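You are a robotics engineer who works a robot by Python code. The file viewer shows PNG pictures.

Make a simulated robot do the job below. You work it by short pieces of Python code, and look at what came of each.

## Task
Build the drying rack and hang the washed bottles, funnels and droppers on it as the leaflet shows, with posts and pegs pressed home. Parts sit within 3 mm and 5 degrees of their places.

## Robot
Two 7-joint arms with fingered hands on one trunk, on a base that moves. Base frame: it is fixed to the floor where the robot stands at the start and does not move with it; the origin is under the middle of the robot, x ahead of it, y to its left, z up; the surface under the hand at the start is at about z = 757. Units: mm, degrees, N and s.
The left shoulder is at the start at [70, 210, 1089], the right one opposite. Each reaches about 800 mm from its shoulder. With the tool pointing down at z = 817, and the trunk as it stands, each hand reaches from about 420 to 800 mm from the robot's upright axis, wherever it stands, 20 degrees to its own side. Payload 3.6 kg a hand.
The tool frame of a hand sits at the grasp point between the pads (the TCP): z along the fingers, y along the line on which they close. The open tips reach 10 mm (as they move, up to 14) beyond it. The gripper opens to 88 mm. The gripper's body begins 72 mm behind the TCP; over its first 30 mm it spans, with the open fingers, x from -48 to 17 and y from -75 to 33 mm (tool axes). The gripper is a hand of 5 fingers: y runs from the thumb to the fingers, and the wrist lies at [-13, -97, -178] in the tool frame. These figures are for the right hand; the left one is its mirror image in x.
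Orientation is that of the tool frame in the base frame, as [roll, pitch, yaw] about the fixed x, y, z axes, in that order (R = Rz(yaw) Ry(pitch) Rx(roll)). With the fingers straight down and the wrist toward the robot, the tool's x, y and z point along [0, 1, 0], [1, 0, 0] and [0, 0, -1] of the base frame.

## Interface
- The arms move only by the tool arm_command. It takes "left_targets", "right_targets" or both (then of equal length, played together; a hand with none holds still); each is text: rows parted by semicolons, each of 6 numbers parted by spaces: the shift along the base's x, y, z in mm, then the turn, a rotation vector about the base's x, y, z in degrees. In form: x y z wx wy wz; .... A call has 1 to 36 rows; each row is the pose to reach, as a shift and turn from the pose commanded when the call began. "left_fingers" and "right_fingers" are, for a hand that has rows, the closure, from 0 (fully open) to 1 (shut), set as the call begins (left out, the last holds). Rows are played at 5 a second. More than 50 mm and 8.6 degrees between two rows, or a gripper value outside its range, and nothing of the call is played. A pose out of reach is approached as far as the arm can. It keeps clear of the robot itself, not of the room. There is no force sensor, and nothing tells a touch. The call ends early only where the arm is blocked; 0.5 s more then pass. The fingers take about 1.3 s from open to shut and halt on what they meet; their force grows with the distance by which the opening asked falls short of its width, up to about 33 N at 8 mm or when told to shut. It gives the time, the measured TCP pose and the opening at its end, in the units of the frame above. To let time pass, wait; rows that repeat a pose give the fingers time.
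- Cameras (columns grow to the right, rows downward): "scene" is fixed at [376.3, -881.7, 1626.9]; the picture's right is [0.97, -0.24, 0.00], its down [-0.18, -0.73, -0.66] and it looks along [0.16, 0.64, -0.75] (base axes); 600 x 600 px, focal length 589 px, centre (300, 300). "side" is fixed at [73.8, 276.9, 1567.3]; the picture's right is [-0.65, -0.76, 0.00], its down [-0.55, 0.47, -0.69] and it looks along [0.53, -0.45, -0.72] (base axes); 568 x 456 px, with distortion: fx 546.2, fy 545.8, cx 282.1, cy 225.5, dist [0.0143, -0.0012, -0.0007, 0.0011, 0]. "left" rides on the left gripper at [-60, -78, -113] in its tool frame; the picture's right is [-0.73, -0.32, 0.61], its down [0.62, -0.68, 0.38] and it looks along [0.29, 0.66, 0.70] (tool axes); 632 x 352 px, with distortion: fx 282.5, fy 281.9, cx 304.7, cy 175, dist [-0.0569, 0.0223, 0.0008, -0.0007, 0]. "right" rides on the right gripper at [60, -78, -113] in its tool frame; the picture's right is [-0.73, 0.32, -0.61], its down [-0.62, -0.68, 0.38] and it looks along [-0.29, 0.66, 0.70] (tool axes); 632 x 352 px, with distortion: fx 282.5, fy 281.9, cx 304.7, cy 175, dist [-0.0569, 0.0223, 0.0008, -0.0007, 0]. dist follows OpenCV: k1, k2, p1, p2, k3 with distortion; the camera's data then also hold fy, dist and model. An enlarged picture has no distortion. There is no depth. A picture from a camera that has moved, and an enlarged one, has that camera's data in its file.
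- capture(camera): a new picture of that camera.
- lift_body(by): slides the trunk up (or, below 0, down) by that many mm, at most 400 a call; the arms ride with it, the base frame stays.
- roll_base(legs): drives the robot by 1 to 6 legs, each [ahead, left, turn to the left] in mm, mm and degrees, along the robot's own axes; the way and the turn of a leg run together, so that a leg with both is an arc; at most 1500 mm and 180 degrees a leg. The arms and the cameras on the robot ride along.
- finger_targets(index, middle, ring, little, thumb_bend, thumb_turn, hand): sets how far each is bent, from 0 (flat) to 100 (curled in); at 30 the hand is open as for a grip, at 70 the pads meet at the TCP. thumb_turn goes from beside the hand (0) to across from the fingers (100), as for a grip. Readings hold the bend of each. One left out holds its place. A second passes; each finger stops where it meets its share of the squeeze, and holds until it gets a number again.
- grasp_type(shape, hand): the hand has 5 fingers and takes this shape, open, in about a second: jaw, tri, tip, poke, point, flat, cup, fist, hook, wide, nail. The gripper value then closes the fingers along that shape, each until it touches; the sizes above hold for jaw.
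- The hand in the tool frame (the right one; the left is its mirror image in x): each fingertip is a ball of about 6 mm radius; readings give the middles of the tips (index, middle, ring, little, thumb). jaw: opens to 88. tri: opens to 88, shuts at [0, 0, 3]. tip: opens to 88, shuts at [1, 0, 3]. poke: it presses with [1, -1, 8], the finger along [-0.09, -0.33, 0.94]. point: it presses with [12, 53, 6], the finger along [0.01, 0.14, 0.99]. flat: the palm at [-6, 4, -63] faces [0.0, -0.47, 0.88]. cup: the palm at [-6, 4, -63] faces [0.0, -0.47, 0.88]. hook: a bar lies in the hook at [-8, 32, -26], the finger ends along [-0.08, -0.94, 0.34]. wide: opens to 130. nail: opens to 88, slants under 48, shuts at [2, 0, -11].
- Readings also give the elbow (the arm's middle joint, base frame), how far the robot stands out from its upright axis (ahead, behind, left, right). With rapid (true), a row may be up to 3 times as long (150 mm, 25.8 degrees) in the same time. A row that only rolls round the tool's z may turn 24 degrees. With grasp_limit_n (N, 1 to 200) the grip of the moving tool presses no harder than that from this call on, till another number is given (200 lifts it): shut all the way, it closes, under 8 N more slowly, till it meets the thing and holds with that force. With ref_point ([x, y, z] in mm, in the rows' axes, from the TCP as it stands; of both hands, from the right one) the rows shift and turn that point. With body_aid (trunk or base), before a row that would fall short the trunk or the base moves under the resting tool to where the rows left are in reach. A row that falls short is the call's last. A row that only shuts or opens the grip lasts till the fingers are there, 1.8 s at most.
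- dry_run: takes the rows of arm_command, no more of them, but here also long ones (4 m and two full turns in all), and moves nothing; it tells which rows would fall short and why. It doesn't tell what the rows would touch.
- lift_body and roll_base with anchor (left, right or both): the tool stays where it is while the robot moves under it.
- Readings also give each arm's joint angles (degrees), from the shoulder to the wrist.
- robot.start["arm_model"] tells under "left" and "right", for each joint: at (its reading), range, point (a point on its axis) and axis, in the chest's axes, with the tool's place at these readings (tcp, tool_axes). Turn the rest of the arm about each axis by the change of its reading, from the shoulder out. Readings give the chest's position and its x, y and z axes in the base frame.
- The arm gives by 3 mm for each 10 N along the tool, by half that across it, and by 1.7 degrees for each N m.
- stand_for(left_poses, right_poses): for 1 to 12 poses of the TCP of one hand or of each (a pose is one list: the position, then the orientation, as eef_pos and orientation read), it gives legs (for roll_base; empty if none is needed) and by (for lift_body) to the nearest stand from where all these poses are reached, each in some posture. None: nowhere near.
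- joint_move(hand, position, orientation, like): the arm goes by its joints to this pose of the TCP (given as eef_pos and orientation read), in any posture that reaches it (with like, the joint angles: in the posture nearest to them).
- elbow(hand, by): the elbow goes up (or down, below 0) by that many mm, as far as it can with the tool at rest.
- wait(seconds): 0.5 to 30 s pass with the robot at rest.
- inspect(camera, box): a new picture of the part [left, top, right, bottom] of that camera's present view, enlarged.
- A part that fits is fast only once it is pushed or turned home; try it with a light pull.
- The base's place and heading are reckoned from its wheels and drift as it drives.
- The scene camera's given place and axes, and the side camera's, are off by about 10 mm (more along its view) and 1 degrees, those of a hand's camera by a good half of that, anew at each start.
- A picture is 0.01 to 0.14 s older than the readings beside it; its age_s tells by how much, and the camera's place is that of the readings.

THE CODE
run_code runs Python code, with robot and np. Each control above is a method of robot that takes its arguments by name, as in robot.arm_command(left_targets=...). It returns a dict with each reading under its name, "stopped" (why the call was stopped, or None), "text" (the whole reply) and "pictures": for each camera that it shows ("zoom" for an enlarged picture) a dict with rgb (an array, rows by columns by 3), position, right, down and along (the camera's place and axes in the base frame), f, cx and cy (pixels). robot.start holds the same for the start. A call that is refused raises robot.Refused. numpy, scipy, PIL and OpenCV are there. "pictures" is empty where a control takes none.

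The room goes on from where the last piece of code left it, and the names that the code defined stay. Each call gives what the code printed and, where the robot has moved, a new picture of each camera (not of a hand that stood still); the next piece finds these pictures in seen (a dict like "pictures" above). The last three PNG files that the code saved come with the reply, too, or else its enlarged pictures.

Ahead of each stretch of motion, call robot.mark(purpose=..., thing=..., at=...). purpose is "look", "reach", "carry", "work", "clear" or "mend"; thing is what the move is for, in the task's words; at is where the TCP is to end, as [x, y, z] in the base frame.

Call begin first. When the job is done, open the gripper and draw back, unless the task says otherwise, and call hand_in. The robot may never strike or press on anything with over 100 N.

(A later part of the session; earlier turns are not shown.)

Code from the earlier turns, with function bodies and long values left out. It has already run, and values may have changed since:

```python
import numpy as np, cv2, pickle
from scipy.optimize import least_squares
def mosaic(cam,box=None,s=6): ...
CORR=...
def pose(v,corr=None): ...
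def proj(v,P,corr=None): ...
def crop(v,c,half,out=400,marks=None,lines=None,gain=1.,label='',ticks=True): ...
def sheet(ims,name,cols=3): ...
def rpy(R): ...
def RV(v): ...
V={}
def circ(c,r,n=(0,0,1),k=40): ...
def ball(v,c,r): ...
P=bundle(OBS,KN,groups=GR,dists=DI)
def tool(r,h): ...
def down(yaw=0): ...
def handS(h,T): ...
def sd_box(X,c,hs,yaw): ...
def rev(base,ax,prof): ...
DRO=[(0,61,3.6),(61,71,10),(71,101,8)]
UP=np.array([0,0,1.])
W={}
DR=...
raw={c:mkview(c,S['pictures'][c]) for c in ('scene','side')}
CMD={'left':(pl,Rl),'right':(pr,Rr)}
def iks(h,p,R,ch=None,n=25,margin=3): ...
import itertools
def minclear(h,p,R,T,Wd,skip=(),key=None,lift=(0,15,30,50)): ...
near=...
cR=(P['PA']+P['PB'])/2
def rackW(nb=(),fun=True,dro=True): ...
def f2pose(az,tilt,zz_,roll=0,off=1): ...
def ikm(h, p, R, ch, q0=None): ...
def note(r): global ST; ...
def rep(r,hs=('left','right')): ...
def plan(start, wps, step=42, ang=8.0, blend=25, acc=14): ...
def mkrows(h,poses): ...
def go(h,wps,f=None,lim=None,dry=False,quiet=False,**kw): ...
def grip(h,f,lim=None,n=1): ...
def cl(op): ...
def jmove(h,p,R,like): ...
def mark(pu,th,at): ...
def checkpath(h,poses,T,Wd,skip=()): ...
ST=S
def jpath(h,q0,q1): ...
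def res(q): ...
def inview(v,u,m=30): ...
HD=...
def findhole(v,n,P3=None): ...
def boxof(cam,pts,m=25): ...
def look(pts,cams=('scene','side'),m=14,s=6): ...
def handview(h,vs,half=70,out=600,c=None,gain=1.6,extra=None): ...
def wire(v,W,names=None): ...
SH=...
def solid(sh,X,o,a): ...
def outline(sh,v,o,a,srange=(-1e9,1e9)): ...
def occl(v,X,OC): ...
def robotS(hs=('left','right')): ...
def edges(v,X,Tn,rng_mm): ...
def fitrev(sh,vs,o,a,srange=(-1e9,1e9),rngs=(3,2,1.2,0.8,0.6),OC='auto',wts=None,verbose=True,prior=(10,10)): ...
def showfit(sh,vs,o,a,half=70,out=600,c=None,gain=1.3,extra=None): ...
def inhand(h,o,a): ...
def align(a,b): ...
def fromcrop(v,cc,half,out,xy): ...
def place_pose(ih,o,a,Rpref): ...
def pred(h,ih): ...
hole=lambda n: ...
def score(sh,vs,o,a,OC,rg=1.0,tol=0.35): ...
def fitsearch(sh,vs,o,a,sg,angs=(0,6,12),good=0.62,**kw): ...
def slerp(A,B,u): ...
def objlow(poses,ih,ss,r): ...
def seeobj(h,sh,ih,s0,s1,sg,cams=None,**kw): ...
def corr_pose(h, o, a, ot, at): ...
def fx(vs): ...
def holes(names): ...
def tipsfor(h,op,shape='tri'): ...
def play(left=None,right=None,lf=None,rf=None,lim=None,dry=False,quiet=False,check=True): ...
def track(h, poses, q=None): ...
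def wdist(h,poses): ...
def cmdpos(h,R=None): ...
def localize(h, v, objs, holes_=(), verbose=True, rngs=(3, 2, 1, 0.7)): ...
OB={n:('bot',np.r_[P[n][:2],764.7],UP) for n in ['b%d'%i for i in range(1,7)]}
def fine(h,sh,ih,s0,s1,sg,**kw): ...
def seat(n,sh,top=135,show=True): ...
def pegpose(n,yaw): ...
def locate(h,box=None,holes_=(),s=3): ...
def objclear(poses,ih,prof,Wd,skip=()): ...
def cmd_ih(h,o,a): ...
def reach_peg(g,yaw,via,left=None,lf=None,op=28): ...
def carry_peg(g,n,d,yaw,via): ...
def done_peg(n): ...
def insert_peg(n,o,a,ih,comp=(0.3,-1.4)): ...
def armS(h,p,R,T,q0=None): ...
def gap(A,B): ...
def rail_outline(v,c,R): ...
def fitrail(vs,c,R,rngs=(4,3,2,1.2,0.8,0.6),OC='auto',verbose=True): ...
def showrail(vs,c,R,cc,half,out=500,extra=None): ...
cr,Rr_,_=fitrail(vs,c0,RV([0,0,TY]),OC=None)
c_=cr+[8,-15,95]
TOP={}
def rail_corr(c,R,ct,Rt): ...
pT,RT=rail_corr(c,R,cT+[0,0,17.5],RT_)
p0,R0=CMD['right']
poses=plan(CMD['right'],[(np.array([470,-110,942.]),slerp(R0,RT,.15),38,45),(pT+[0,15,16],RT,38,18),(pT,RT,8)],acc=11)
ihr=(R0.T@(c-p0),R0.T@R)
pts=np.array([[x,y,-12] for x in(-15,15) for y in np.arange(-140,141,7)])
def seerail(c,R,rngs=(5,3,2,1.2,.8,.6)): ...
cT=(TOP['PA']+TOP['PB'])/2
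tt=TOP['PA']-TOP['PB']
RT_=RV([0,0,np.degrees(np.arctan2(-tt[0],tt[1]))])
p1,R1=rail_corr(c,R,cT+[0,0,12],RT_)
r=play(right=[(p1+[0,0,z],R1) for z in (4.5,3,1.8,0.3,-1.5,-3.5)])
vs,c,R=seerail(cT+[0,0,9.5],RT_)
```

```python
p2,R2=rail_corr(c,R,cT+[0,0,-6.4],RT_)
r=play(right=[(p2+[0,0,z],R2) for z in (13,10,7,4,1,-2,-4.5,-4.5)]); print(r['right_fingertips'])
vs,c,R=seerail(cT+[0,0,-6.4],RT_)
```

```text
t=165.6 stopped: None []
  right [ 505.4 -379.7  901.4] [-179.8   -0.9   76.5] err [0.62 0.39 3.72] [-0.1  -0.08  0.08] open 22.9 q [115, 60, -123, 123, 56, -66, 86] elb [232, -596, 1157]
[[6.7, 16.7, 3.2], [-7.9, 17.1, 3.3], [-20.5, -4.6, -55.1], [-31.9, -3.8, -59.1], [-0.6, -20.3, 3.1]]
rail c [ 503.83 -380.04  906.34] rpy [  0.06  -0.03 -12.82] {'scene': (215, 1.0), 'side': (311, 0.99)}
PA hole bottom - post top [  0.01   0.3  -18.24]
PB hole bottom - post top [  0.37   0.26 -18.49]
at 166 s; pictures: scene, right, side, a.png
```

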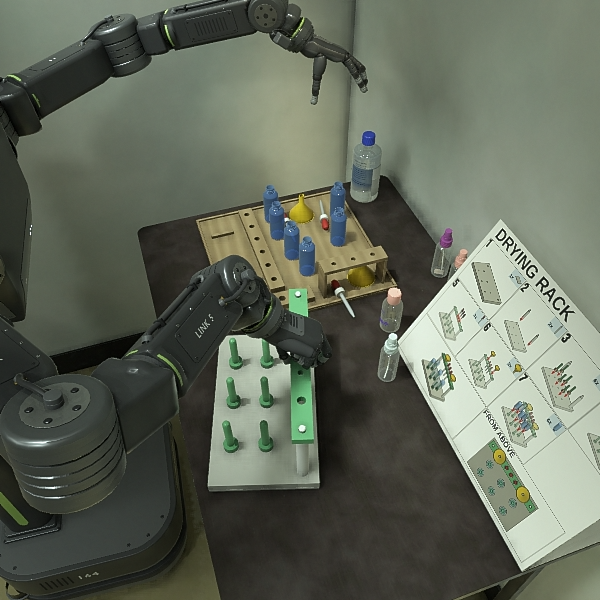

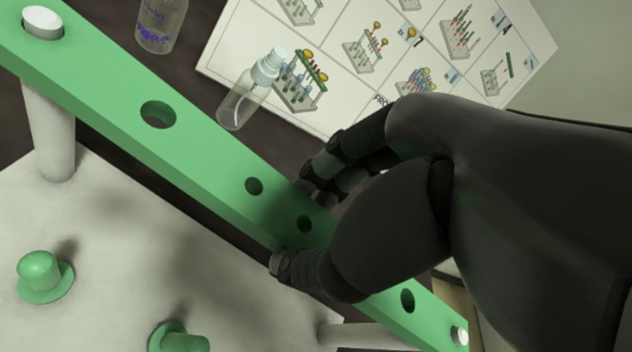

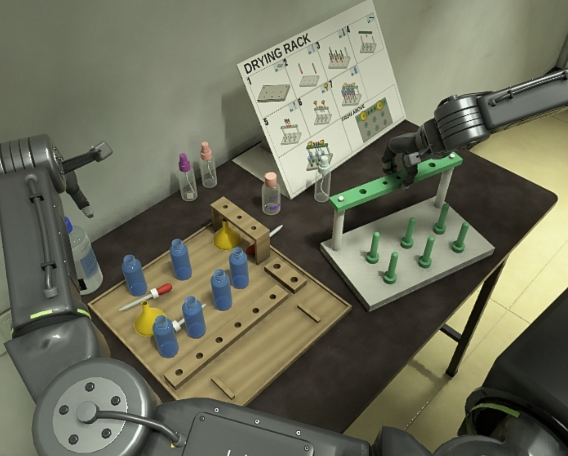

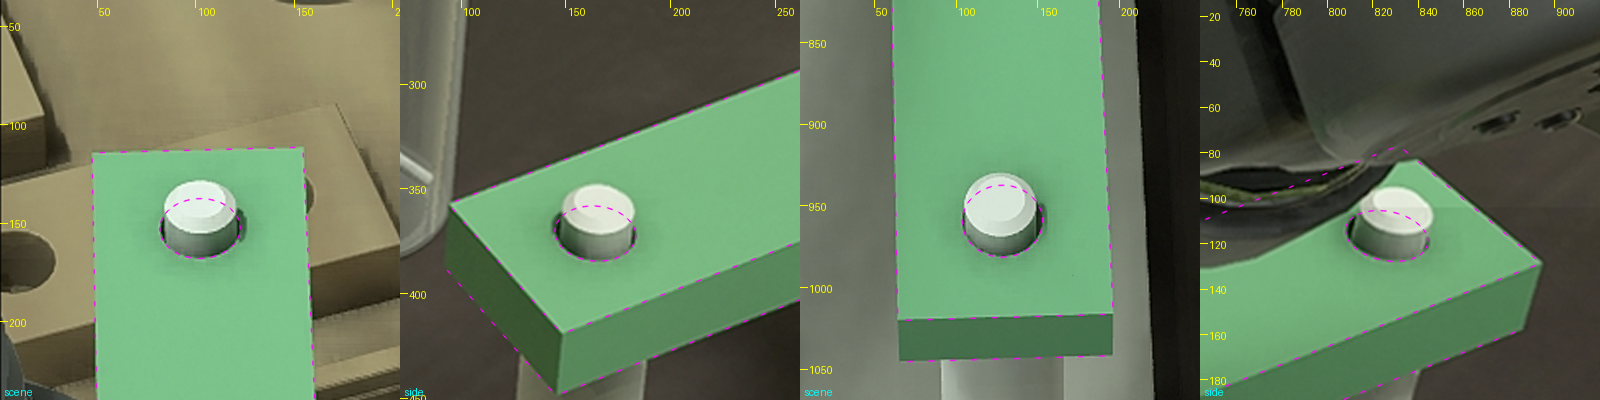

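```python
cRail,RRail=c.copy(),R.copy()
SH['dro']=dict(segs=[(0,12,1.5,3.55),(12,61,3.55,3.55),(61,71,10,10),(72,86,6.2,7.9)],rims=[(61,10,-1),(71,10,1),(0,1.5,-1)])
vs=look([[570,130,775],[700,130,775],[570,-225,775],[700,-225,775]],m=8); vs['l0']=V['l0']; vs['r0']=V['r0']; ims=[]
for n,(a_,b_) in DR.items():
    o,a=fitrev('dro',{k:v for k,v in vs.items() if k!='r0' or n=='d3'},a_,b_-a_,OC=None,rngs=(1.5,1,.7,.5)); DR[n]=(o,o+101*a); W[n]=rev(o,a,DRO); OB[n]=('dro',o,a)
    ims+=showfit('dro',{k:vs[k] for k in('scene','side','l0')},o,a,55,400)
sheet(ims,'a.png')
def dro_pose(n,s,pitch=0,lean=0,yaw=0):
    a,b=DR[n]; u=(b-a)/np.linalg.norm(b-a); x=u*np.sign(u[1]); y=np.cross(-UP,x); y/=np.linalg.norm(y); R=np.array([x,y,np.cross(x,y)]).T
    R=RV([0,0,yaw])@R@RV([0,pitch,0])@RV([lean,0,0]); return a+u*s-R@[0,0,2.9],R
for n in ['d1','d2','d3']:
    Wd={k:W[k] for k in near[n]+(['PA'] if n=='d3' else [])}; Wd['floor']=[(sd_box,([600,0,758],[300,400,4 if n!='d3' else 0],0))]
    for s in (18,20,23,30):
        if n!='d3' and s==30: continue
        bb=[]
        for pit,lean in itertools.product((-15,-10,-5,0,5,10,15),(-30,-25,-20,-10,0,10,20,25,30)):
            p,R=dro_pose(n,s,pit,lean); bb.append((minclear('left',p,R,tipsfor('left',15),Wd,key=('left',15),lift=(0,20,40)),pit,lean))
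        print(n,s,[max([b for b in bb if abs(b[1])==q]) for q in (0,5,10,15)])
```

```text
fit o [686.01 129.04 779.35] a [-0.1155, -0.9917, -0.056] tilt 86.79 sd [0.19 0.08 0.31 0.19 0.3 ] {'scene': (65, 0.74), 'side': (84, 0.77), 'l0': (110, 0.67)}
fit o [591.21   8.36 776.19] a [-0.0499, 0.9982, -0.0323] tilt 88.15 sd [0.08 0.05 0.15 0.08 0.16] {'scene': (133, 0.62), 'side': (112, 0.67), 'l0': (139, 0.86)}
fit o [ 655.42 -221.98  773.89] a [-0.1076, 0.9942, 0.0046] tilt 89.74 sd [0.14 0.06 0.23 0.13 0.22] {'scene': (74, 0.7), 'side': (44, 0.77), 'l0': (69, 0.96), 'r0': (142, 0.67)}
d1 18 [((-1.2, 'b5', 'index'), 0, 30), ((0.2, 'b5', 'index'), -5, -10), ((3.1, 'b5', 'index'), -10, -20), ((3.8, 'b5', 'indextip'), -15, -20)]
d1 20 [((-3.2, 'b5', 'index'), 0, 30), ((-1.8, 'b5', 'index'), -5, -10), ((1.2, 'b5', 'index'), -10, -20), ((2.0, 'b5', 'indextip'), -15, -20)]
d1 23 [((-6.2, 'b5', 'index'), 0, 30), ((-4.7, 'b5', 'index'), -5, -10), ((-1.5, 'b5', 'index'), -10, -20), ((-0.5, 'b5', 'indextip'), -15, -20)]
d2 18 [((1.8, 'floor', 'middletip'), 0, 20), ((1.4, 'floor', 'indextip'), 5, 20), ((2.9, 'floor', 'indextip'), 10, 10), ((1.4, 'b3', 'thenar'), 15, 10)]
d2 20 [((1.7, 'b2', 'thumb'), 0, 20), ((1.3, 'floor', 'indextip'), 5, 20), ((2.9, 'floor', 'indextip'), 10, 10), ((2.2, 'floor', 'indextip'), 15, 10)]
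d2 23 [((0.6, 'floor', 'middletip'), 0, 25), ((1.0, 'b2', 'thumb'), 5, 20), ((0.6, 'floor', 'indextip'), 10, 20), ((1.1, 'b2', 'thumbtip'), 15, 10)]
d3 18 [((5.0, 'stand', 'little'), 0, 0), ((5.6, 'floor', 'indextip'), 5, 10), ((5.0, 'floor', 'indextip'), 10, 10), ((4.1, 'violet', 'index'), 15, 10)]
d3 20 [((3.0, 'stand', 'little'), 0, 0), ((5.7, 'floor', 'indextip'), 5, 10), ((5.0, 'floor', 'indextip'), 10, 10), ((4.4, 'floor', 'indextip'), 15, 10)]
d3 23 [((0.0, 'stand', 'little'), 0, 0), ((5.1, 'stand', 'little'), 5, 10), ((5.0, 'floor', 'indextip'), 10, 10), ((4.4, 'floor', 'indextip'), 15, 10)]
d3 30 [((-5.9, 'stand', 'little'), 0, -10), ((-0.8, 'stand', 'little'), 5, 0), ((3.6, 'stand', 'little'), 10, 10), ((4.5, 'floor', 'indextip'), 15, 10)]
at 166 s; pictures: a.png
```

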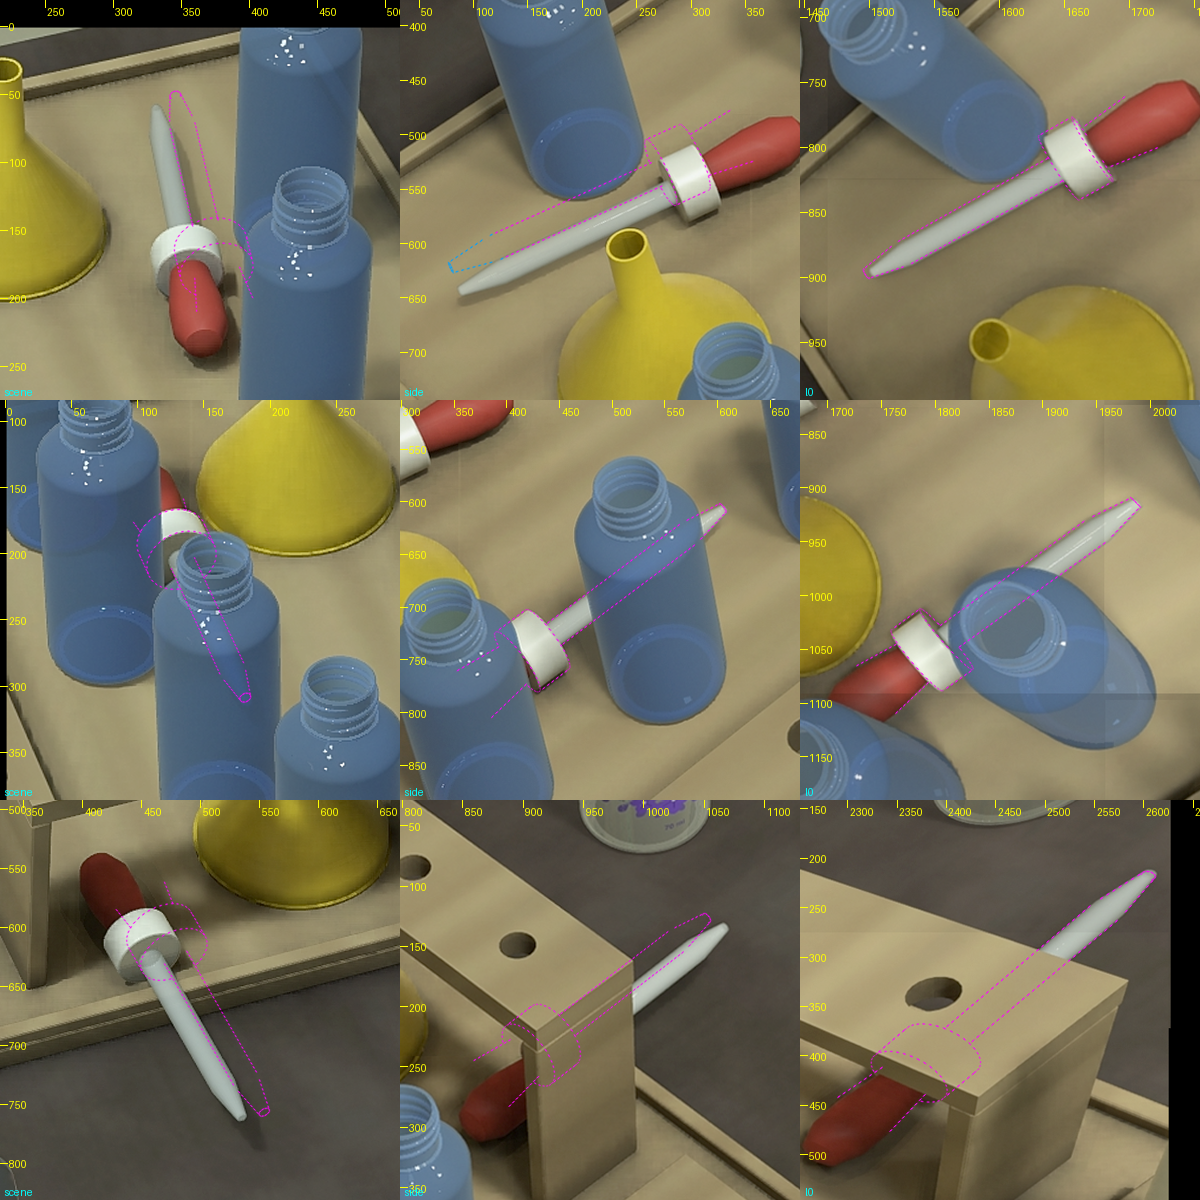

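```python
vs=look([[545,130,775],[730,130,775],[545,-225,775],[730,-225,775],[545,130,860],[730,130,860],[730,-130,860]],m=8); ims=[]
vs['left']=mosaic('left',[380,150,632,352],4)
DR0={'d1':(np.array([687.6,129.2,775.1]),np.array([674.3,28.7,774.6])),'d2':(np.array([591.2,7.8,775.5]),np.array([585.2,108.5,774.6])),'d3':(np.array([655.0,-222.3,775.2]),np.array([643.8,-121.5,774.6]))}
def fitdro(n,vs,guess=None,shifts=(0,-3,-6,-9,-12,3)):
    a_,b_=guess or DR[n]; best=None; OC=robotS()
    for dx in shifts:
        o,a=fitrev('dro',vs,a_+[dx,0,0],b_-a_,OC=OC,rngs=(2.5,1.5,1,.7,.5),verbose=False,wts={'left':.15,'right':.15},prior=(10,4)); s=score('dro',vs,o,a,OC)-0.03*abs(o[2]-775)-0.03*abs((o+100*a)[2]-775)
        if best is None or s>best[0]: best=(s,o,a)
    s,o,a=best; print(n,'tip',o,'end',o+101*a,'score %.2f'%s); DR[n]=(o,o+101*a); W[n]=rev(o,a,DRO); OB[n]=('dro',o,a); return o,a
for n in DR:
    o,a=fitdro(n,fx(vs),DR0[n]); ims+=showfit('dro',vs,o,a,55,400)
sheet(ims,'a.png')
for n in ['b%d'%i for i in range(1,7)]:
    o,a=fitrev('bot',fx(vs),OB[n][1],UP,rngs=(1.5,1,.6),prior=(10,1)); print(n,(o+89*a-P[n]))
for n in('f1','f2'):
    o,a=fitrev('fun',fx(vs),np.r_[P[n][:2],765],UP,rngs=(1.5,1,.6),prior=(10,1)); print(n,(o+57.5*a-P[n]))
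```

```text
d1 tip [680.79 129.45 773.76] end [666.25  29.5  774.03] score 0.62
d2 tip [591.24   8.39 775.93] end [585.61 109.19 772.95] score 0.47
d3 tip [ 649.03 -222.37  774.38] end [ 636.59 -122.14  774.67] score 0.63
fit o [561.42 105.2  764.56] a [-0.0018, -0.0018, 1.0] tilt 0.14 sd [0.05 0.04 0.07 0.05 0.05] {'scene': (146, 0.82), 'side': (164, 0.95)}
b1 [-0.13  0.11 -0.15]
fit o [562.07  48.7  764.51] a [-0.0017, -0.001, 1.0] tilt 0.11 sd [0.05 0.05 0.06 0.05 0.05] {'scene': (150, 0.83), 'side': (164, 0.92)}
b2 [-0.18 -0.03 -0.18]
fit o [577.4  -19.96 764.48] a [-0.0012, -0.001, 1.0] tilt 0.09 sd [0.04 0.05 0.07 0.05 0.05] {'scene': (157, 0.79), 'side': (164, 0.93)}
b3 [-0.16  0.21 -0.21]
fit o [595.95 -73.15 764.46] a [-0.0005, -0.0019, 1.0] tilt 0.11 sd [0.05 0.05 0.06 0.05 0.05] {'scene': (163, 0.85), 'side': (163, 0.92)}
b4 [ 0.21  0.23 -0.25]
fit o [705.45  78.36 764.49] a [-0.0013, -0.001, 1.0] tilt 0.09 sd [0.05 0.04 0.06 0.05 0.05] {'scene': (146, 0.87), 'side': (163, 0.91)}
b5 [ 0.1   0.06 -0.23]
fit o [682.26  -4.66 764.55] a [-0.0015, -0.0014, 1.0] tilt 0.11 sd [0.04 0.04 0.06 0.05 0.05] {'scene': (164, 0.85), 'side': (163, 0.93)}
b6 [-0.27  0.   -0.13]
fit o [628.49  99.56 765.49] a [0.0064, 0.0037, 1.0] tilt 0.42 sd [0.06 0.06 0.06 0.1  0.09] {'scene': (111, 0.82), 'side': (94, 0.85)}
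f1 [0.02 0.04 0.43]
fit o [ 697.84 -118.59  765.17] a [0.0053, -0.0171, 0.9998] tilt 1.03 sd [0.05 0.06 0.06 0.13 0.11] {'scene': (70, 0.87), 'side': (122, 0.81)}
f2 [ 0.4  -0.96  0.1 ]
at 166 s; pictures: a.png
```

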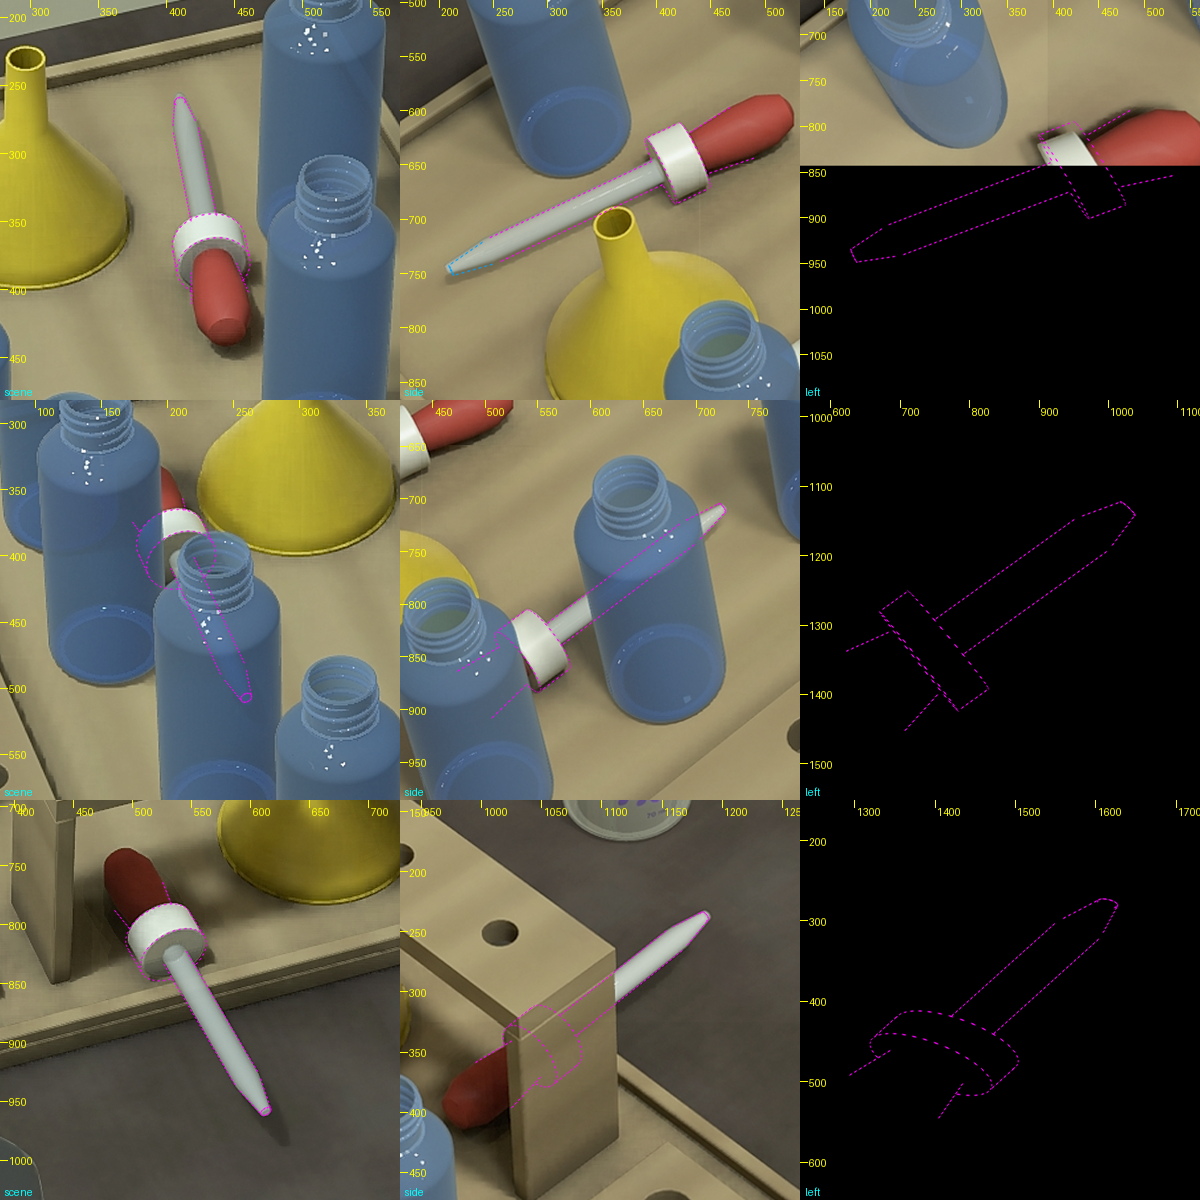

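```python
def dshape(rt,rc,s1,s2): return dict(segs=[(0,12,1.5,rt),(12,s1,rt,rt),(s1,s2,rc,rc),(s2+1,86,6.0,7.7)],rims=[(s1,rc,-1),(s2,rc,1),(0,1.5,-1)])
OC=robotS(); res=[]
for rt,rc,s1,s2 in itertools.product((3.3,3.5),(9,9.5,10),(60,61),(70,71)):
    sh=dshape(rt,rc,s1,s2); t=0
    for n in('d1','d3'):
        o,a=fitrev(sh,fx(vs),*OB[n][1:],OC=OC,rngs=(1.2,.7,.5),verbose=False); t+=score(sh,fx(vs),o,a,OC,tol=.2)
    res.append((round(t,3),rt,rc,s1,s2))
print(sorted(res)[::-1][:5]); SH['dro']=dshape(*max(res)[1:])
for n in DR: fitdro(n,fx(vs),shifts=(0,1,-1))
DR['d2']=(np.array([591.1,8.1,774.8]),np.array([585.3,108.9,774.4])); W['d2']=rev(DR['d2'][0],DR['d2'][1]-DR['d2'][0],DRO); OB['d2']=('dro',DR['d2'][0],(DR['d2'][1]-DR['d2'][0])/101)
for n in ['d1','d2','d3']:
    Wd={k:W[k] for k in near[n]+(['PA'] if n=='d3' else [])}
    for s in (18,20,23):
        bb=[]
        for pit,lean in itertools.product((-15,-10,-5,0,5,10,15),(-25,-20,-10,0,10,15,20)):
            p,R=dro_pose(n,s,pit,lean); bb.append((minclear('left',p,R,tipsfor('left',15),Wd,key=('left',15),lift=(0,20,40)),pit,lean,round(float((tipsfor('left',15)@R.T+p)[:,2].min()-6),1)))
        print(n,s,[max([b for b in bb if abs(b[1])==q]) for q in (0,5,10,15)])
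```

```text
[(np.float64(1.315), 3.5, 9.5, 60, 70), (np.float64(1.304), 3.5, 9.5, 61, 71), (np.float64(1.258), 3.3, 9.5, 61, 71), (np.float64(1.256), 3.3, 9.5, 60, 70), (np.float64(1.192), 3.5, 9, 61, 71)]
d1 tip [680.51 128.46 773.98] end [666.    28.51 774.93] score 0.72
d2 tip [591.11   9.38 775.57] end [585.71 110.23 774.19] score 0.62
d3 tip [ 648.62 -221.32  774.73] end [ 636.88 -121.01  775.22] score 0.75
d1 18 [((-0.0, 'b5', 'index'), 0, -10, 765.2), ((1.3, 'f1', 'thumbtip'), -5, -10, 765.2), ((2.0, 'b5', 'index'), -10, 0, 765.8), ((2.9, 'b5', 'index'), -15, 0, 765.2)]
d1 20 [((-1.7, 'b5', 'index'), 0, -10, 765.2), ((0.6, 'f1', 'thumbtip'), -5, -10, 765.2), ((0.7, 'f1', 'thumbtip'), -10, -10, 765.3), ((1.2, 'b5', 'index'), -15, 0, 765.3)]
d1 23 [((-4.2, 'b5', 'index'), 0, -10, 765.3), ((-1.7, 'b5', 'index'), -5, -10, 765.3), ((-0.5, 'f1', 'thumbtip'), -10, -10, 765.3), ((-0.5, 'f1', 'thumbtip'), -15, -10, 765.4)]
d2 18 [((4.1, 'b2', 'thumb'), 0, 20, 762.9), ((5.7, 'b2', 'thumbtip'), 5, 20, 762.3), ((6.0, 'b2', 'thumbtip'), 10, 20, 761.7), ((2.3, 'b3', 'thenar'), 15, 20, 761.1)]
d2 20 [((2.4, 'b2', 'thumb'), 0, 20, 762.9), ((3.9, 'b2', 'thumbtip'), 5, 20, 762.3), ((4.2, 'b2', 'thumbtip'), 10, 20, 761.6), ((4.1, 'b3', 'thenar'), 15, 20, 761.1)]
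d2 23 [((-0.1, 'b2', 'thumb'), 0, 20, 762.9), ((1.4, 'b2', 'thumbtip'), 5, 20, 762.2), ((1.7, 'b2', 'thumbtip'), 10, 20, 761.6), ((2.0, 'b2', 'thumbtip'), 15, 20, 761.1)]
d3 18 [((3.8, 'stand', 'little'), 0, 0, 767.5), ((8.7, 'stand', 'little'), 5, 10, 764.5), ((13.8, 'violet', 'index'), 10, 10, 763.9), ((9.4, 'violet', 'index'), 15, 10, 763.3)]
d3 20 [((1.8, 'stand', 'little'), 0, 0, 767.5), ((6.8, 'stand', 'little'), 5, 10, 764.5), ((12.3, 'stand', 'little'), 10, 10, 763.9), ((10.8, 'violet', 'index'), 15, 10, 763.3)]
d3 23 [((-1.1, 'stand', 'little'), 0, 0, 767.5), ((3.8, 'stand', 'little'), 5, 10, 764.5), ((9.3, 'stand', 'little'), 10, 10, 763.9), ((13.0, 'violet', 'index'), 15, 10, 763.3)]
at 166 s; pictures: none, as the robot has not moved
```

```python
p2,R2=CMD['right']
r=play(right=[(p2-[0,0,2.5],R2),(p2-[0,0,3.5],R2),(p2+[0,0,3],R2)],quiet=True)
W['railR']=[(sd_box,(cRail-[0,0,6],[15,140,6],rpy(RRail)[2]))]
pd,Rd=dro_pose('d1',17.5,-10,0,3)
print(minclear('left',pd,Rd,tipsfor('left',14),W,['d1','tray','table']))
mark('reach','dropper',pd)
r=robot.grasp_type(shape='tri',hand='left'); note(r)
HO=np.array([520,-135,900.]); RW=(HO+[0,0,112],down(10))
p0,R0=CMD['right']
rp=[(p0,R0)]+plan(CMD['right'],[(p0+[0,3,50],R0,25,25),RW],step=36)
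lp=plan(CMD['left'],[(pd+[0,12,100],Rd,36,30),(pd+[0,5,32],Rd,16)])
print(len(rp),len(lp),checkpath('right',rp[2:],tipsfor('right',44),W),checkpath('left',lp,tipsfor('left',20),W))
r=play(left=lp,right=rp,lf=cl(14),rf=cl(44)); print(r['left_fingertips'],r['right_fingertips'])
OB['f1']=('fun',np.r_[P['f1'][:2],765],UP); OB['f2']=('fun',np.r_[P['f2'][:2],765],UP)
vs=look([pd+[0,0,130],pd-[0,100,0],pd+[60,20,0],pd-[60,-20,0]]); o,a=fitdro('d1',vs,shifts=(0,-2))
w,pt,Rt=locate('left',holes_=['s1','s2','s3']); vs['left']=w
print('grip point in tool',Rt.T@(o+a*17.5-pt),Rt.T@a)
def spheres(h):
    p,R=tool(ST,h); Sx,N=handS(h,ST[h+'_fingertips']); Sx=Sx[::2]
    return lambda v:[(ball(v,p+R@s[:3],s[3]),(0,255,255)) for s in Sx if s[3]<15 and v['cam'] in raw]
sheet(handview('left',vs,60,600,c=CMD['left'][0]+[0,0,15],extra=spheres('left')),'a.png')
```

```text
(3.2, 'f1', 'thumbtip')
12 11 ((19.7, 'railR', 'middletip'), 0) ((7.3, 'b5', 'index'), 10)
t=171.0 stopped: None []
  left [678.3 118.8 809.8] [-180.    10.6   84.8] err [0.25 2.13 0.8 ] [-0.06  0.01  0.06] open 14.3 q [76, 42, -87, 66, 78, -42, 25] elb [308, 259, 1039]
  right [ 521.2 -134.4 1012.3] [-179.6    0.1   99.7] err [1.2 0.6 0.3] [-0.17  0.38 -0.3 ] open 43.6 q [119, 23, -107, 105, 78, -67, 77] elb [329, -436, 1233]
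[[-8.5, 13.1, 3.2], [7.5, 13.2, 3.0], [20.5, -5.6, -46.0], [30.5, -7.4, -51.5], [-0.1, -14.0, 1.8]] [[6.6, 28.1, 2.9], [-6.5, 28.5, 3.0], [-21.1, -5.5, -47.2], [-31.0, -6.8, -52.2], [0.3, -28.9, 3.2]]
d1 tip [680.47 128.6  775.65] end [666.11  28.64 774.11] score 0.80
loc [ 0.81 -2.06  1.24  0.37  0.53  0.11] n 652 inl 0.84 true-cmd [1.06 0.07 2.04]
grip point in tool [ 0.91 -0.29 36.08] [-0.98 -0.05  0.19]
at 171 s; pictures: scene, right, left, side, a.png
```

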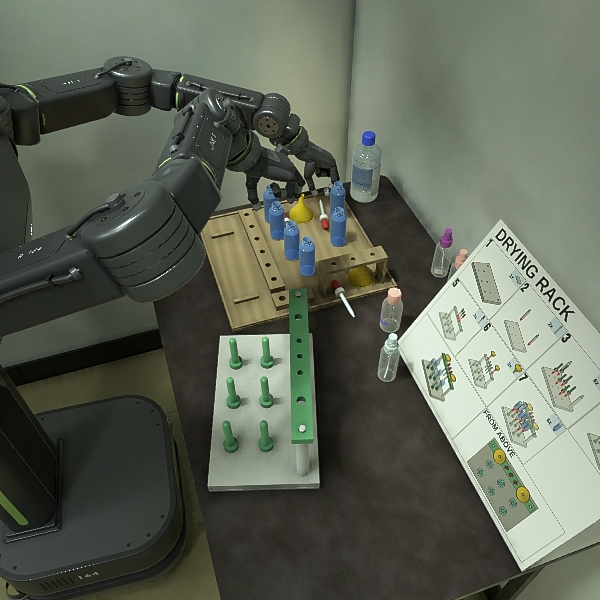

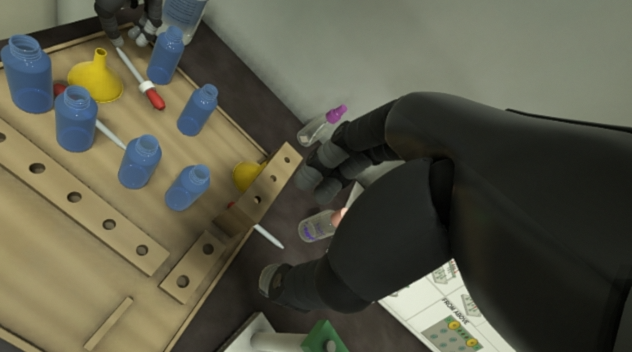

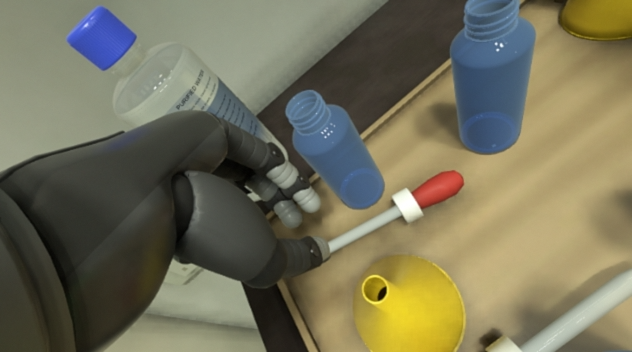

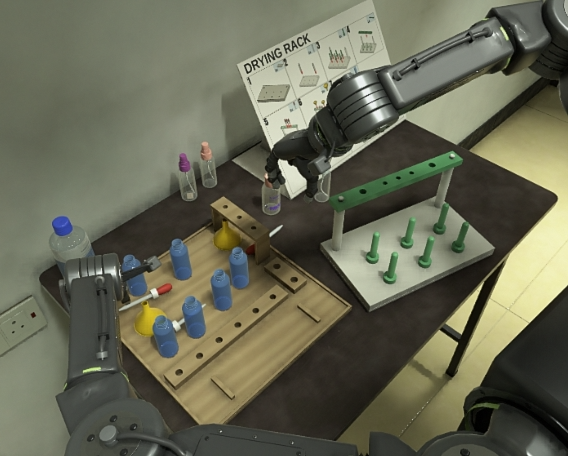

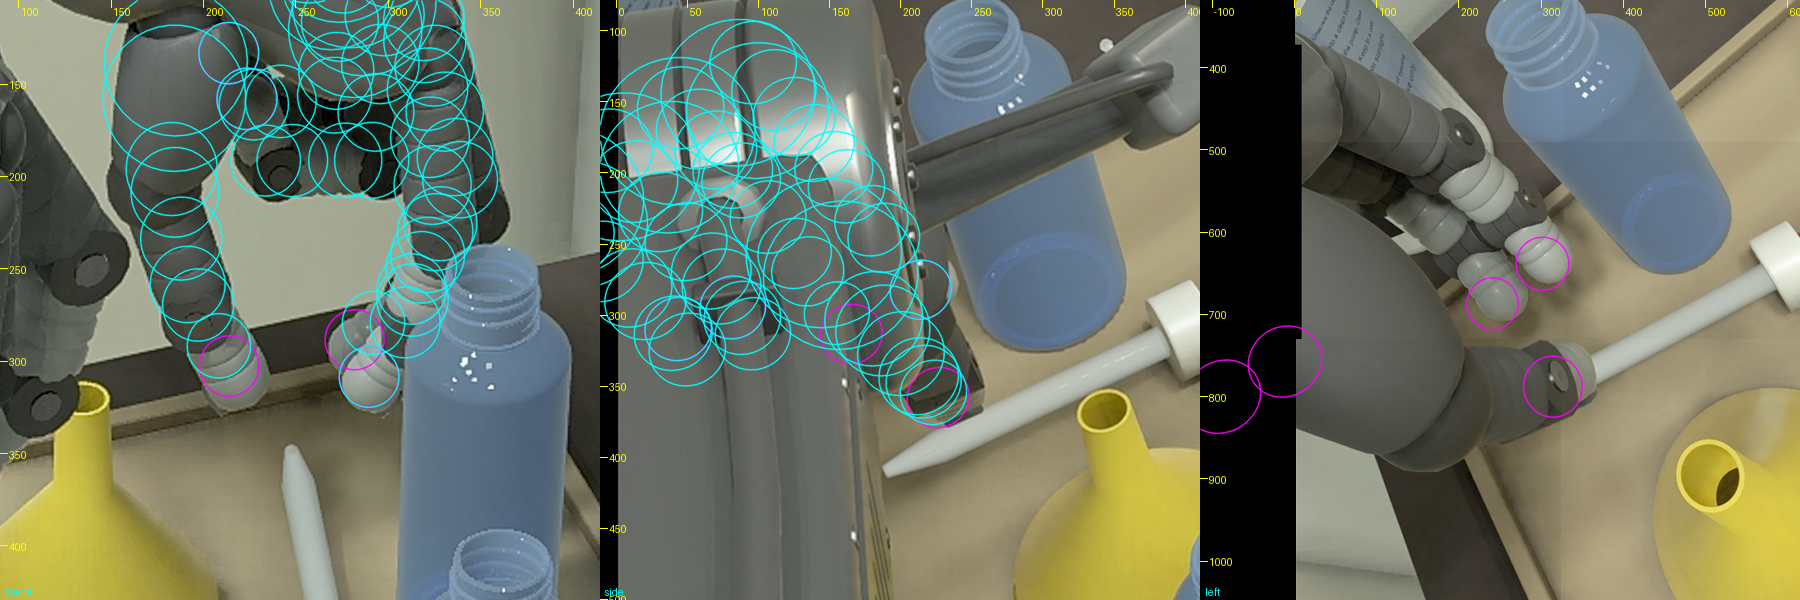

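```python
def camfit(v,objs,holes_,rngs=(3,2,1,.7,.5),OC=None):
    c=CORR[v['cam']].copy()
    for rg in rngs:
        cc=dict(CORR); old=CORR[v['cam']]; CORR[v['cam']]=c
        Xs=[];Ts=[]
        for sh,o,a in objs:
            X,Tn=outline(SH[sh],v,np.array(o,float),np.array(a,float),(0,200)); Xs.append(X);Ts.append(Tn)
        for n in holes_:
            C=circ(P[n],HD[n]/2,k=30); Xs.append(C); Ts.append(np.cross(UP,C-P[n])/(HD[n]/2))
        X=np.concatenate(Xs);Tn=np.concatenate(Ts); pp,RR,f=pose(v); m=((X-pp)@RR[:,2]>30)&~occl(v,X,OC); X,Tn=X[m],Tn[m]
        e,n,sc,ok=edges(v,X,Tn,rg); X,e,n,sc=X[ok],e[ok],n[ok],sc[ok]; CORR[v['cam']]=old
        s=least_squares(lambda y:((proj(v,X,{v['cam']:np.r_[y,c[6]]})-e)*n).sum(1)/sc,c[:6],loss='cauchy',f_scale=max(.15,rg/5)); c=np.r_[s.x,c[6]]
    return c,len(X),np.mean(np.abs(s.fun)<.3).round(2)
bots=[OB['b%d'%i] for i in range(1,7)]+[OB['f1']]
V['l3']=mosaic('left',[212,0,632,352],4)
print('now',CORR['left'])
for k in('l0','l2','l3'): print(k,*camfit(V[k],bots+([OB['d1']] if k=='l3' else []),['s1','s2','s3'],OC=robotS() if k=='l3' else None))
print('now',CORR['right'])
V['r4']=mosaic('right',[0,0,420,352],4)
for k in('r0','r1','r2','r3','r4'): print(k,*camfit(V[k],bots,['s1','s2','s3']+(['r1','r2'] if k!='r4' else [])+(['PA','h1','h2','h4','h5'] if k=='r0' else []),OC=robotS() if k=='r4' else None))
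```

```text
now [ 1.35 -0.88 -2.86 -0.2  -0.33  0.24 -0.  ]
l0 [ 0.52 -2.03 -2.77 -0.37 -0.2   0.33 -0.  ] 1149 0.88
l2 [ 0.9  -3.93 -2.61 -0.47 -0.24  0.35 -0.  ] 1146 0.87
l3 [ 2.21 -3.78 -2.62 -0.46 -0.29  0.42 -0.  ] 538 0.91
now [ 1.32  4.26  9.2  -0.12  0.04  0.31 -0.  ]
r0 [ 0.31  4.12  8.65 -0.14  0.19  0.29 -0.  ] 508 0.89
r1 [ 1.06  4.03  8.62 -0.18  0.    0.32 -0.  ] 1167 0.88
r2 [ 2.2   4.21  8.43 -0.13 -0.01  0.3  -0.  ] 1166 0.88
r3 [ 0.3   4.77  9.15 -0.04 -0.04  0.27 -0.  ] 817 0.91
r4 [ 3.73  4.13 10.14 -0.06 -0.05  0.24 -0.  ] 1146 0.89
at 171 s; pictures: 1012_zoom.png, 1013_zoom.png, 1014_zoom.png
```

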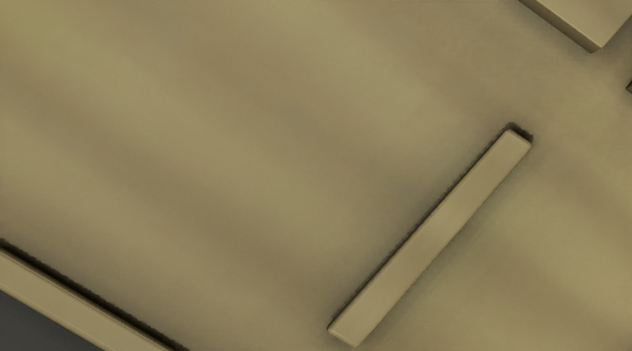

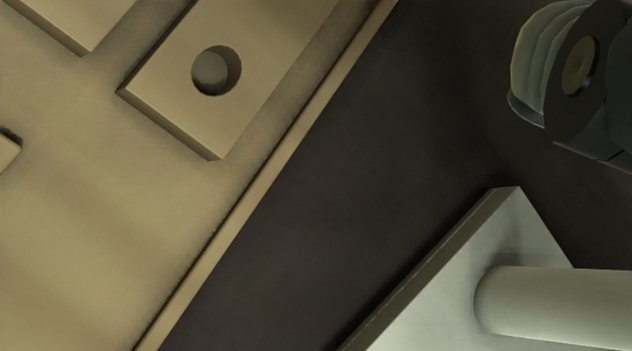

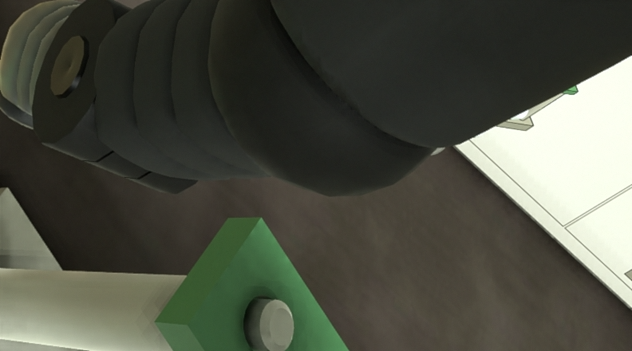

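```python
CORR['left']=np.array([1.2,-3.0,-2.65,-0.44,-0.25,0.37,CORR['left'][6]]); CORR['right']=np.array([1.5,4.25,9.0,-0.11,0.02,0.29,CORR['right'][6]])
wl,pt,Rt=localize('left',V['l3'],list(OB.values()),['s1','s2','s3'])
wr,_,_=localize('right',mosaic('right',[0,0,300,200],6),list(OB.values()),['s1','s2'])
T=pt+np.array(ST['left_fingertips'])@Rt.T
ims=[]
for k,v in(('scene',vs['scene']),('right',wr),('left',wl)):
    cc=T[[0,1,4]].mean(0); pp,RR,f=pose(v); z=(cc-pp)@RR[:,2]
    ims.append(crop(v,proj(v,cc),28*f/z,600,lines=[ball(v,t,6) for t in T],gain=1.7,label=k))
sheet(ims,'a.png')
o,a=fitdro('d1',{**fx(vs),'left':wl,'right':wr},shifts=(0,)); print('grip point in tool',Rt.T@(o+a*17.5-pt),Rt.T@a)
```

```text
loc [-0.14 -1.18  0.72  0.27  0.33  0.11] n 658 inl 0.81 true-cmd [0.11 0.95 1.53]
loc [ 1.81 -1.51  0.42  0.05  0.01  0.09] n 1378 inl 0.84 true-cmd [ 3.01 -0.91  0.72]
d1 tip [680.44 128.62 775.67] end [666.09  28.65 774.09] score 0.87
grip point in tool [ 0.1   0.58 35.69] [-0.98 -0.05  0.2 ]
at 171 s; pictures: a.png
```

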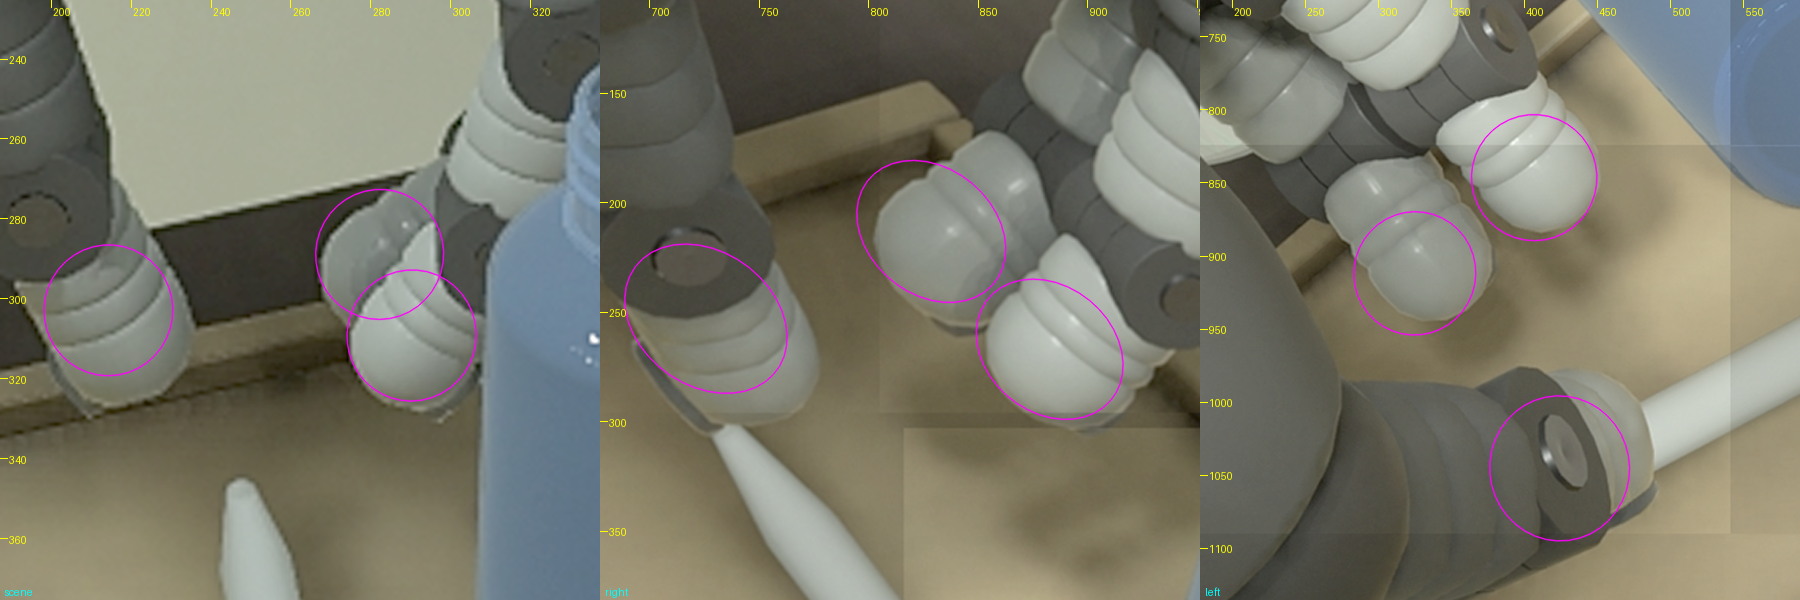

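```python
p0,R0=CMD['left']; p1=p0+R0@[0.1,0.3,32.0]
r=go('left',[(p1,R0,10)]); print(r['left_fingertips'])
def tipviews(h,cc,half=24,other=True,out=500,extra=None,objs=None):
    vs=look([cc+[0,0,25],cc-[0,0,10],cc+[25,25,0],cc-[25,25,0]])
    w,pt,Rt=localize(h,mosaic(h,[212,0,632,352] if h=='left' else [0,0,420,352],4),objs or bots_now(),['s1','s2','s3']); vs[h]=w
    oh='right' if h=='left' else 'left'
    if other:
        b=boxof(oh,[cc],30)
        if b[0]>-20 and b[1]>-25 and b[2]<650 and b[3]<370: vs[oh]=mosaic(oh,b,6)
    T=pt+np.array(ST[h+'_fingertips'])@Rt.T; ims=[]
    for k,v in vs.items():
        pp,RR,f=pose(v); z=(cc-pp)@RR[:,2]
        ims.append(crop(v,proj(v,cc),half*f/z,out,lines=([ball(v,t,6) for t in T[[0,1,4]]] if k!=oh else [])+(extra(v) if extra else []),gain=1.6,label=k))
    return vs,pt,Rt,ims
def bots_now(): return [OB[n] for n in OB if n[0]=='b' or n=='f1']
vs,pt,Rt,ims=tipviews('left',o+a*17.5); sheet(ims,'a.png',4); print('grip point in tool',Rt.T@(o+a*17.5-pt))
```

```text
t=172.2 stopped: None []
  left [677.8 111.3 779. ] [-180.    10.6   84.8] err [-0.02  0.38  1.48] [-0.06  0.01  0.06] open 14.3 q [72, 40, -87, 63, 76, -38, 25] elb [314, 249, 1025]
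[[-6.5, 13.1, 3.5], [7.5, 13.2, 3.0], [20.5, -5.6, -46.0], [30.5, -7.4, -51.5], [-0.1, -14.0, 1.8]]
loc [-0.52 -1.75  0.2   0.19  0.03  0.16] n 352 inl 0.9 true-cmd [-0.54 -1.36  1.68]
grip point in tool [2.45 0.52 3.41]
at 174 s; pictures: scene, left, side, a.png
```

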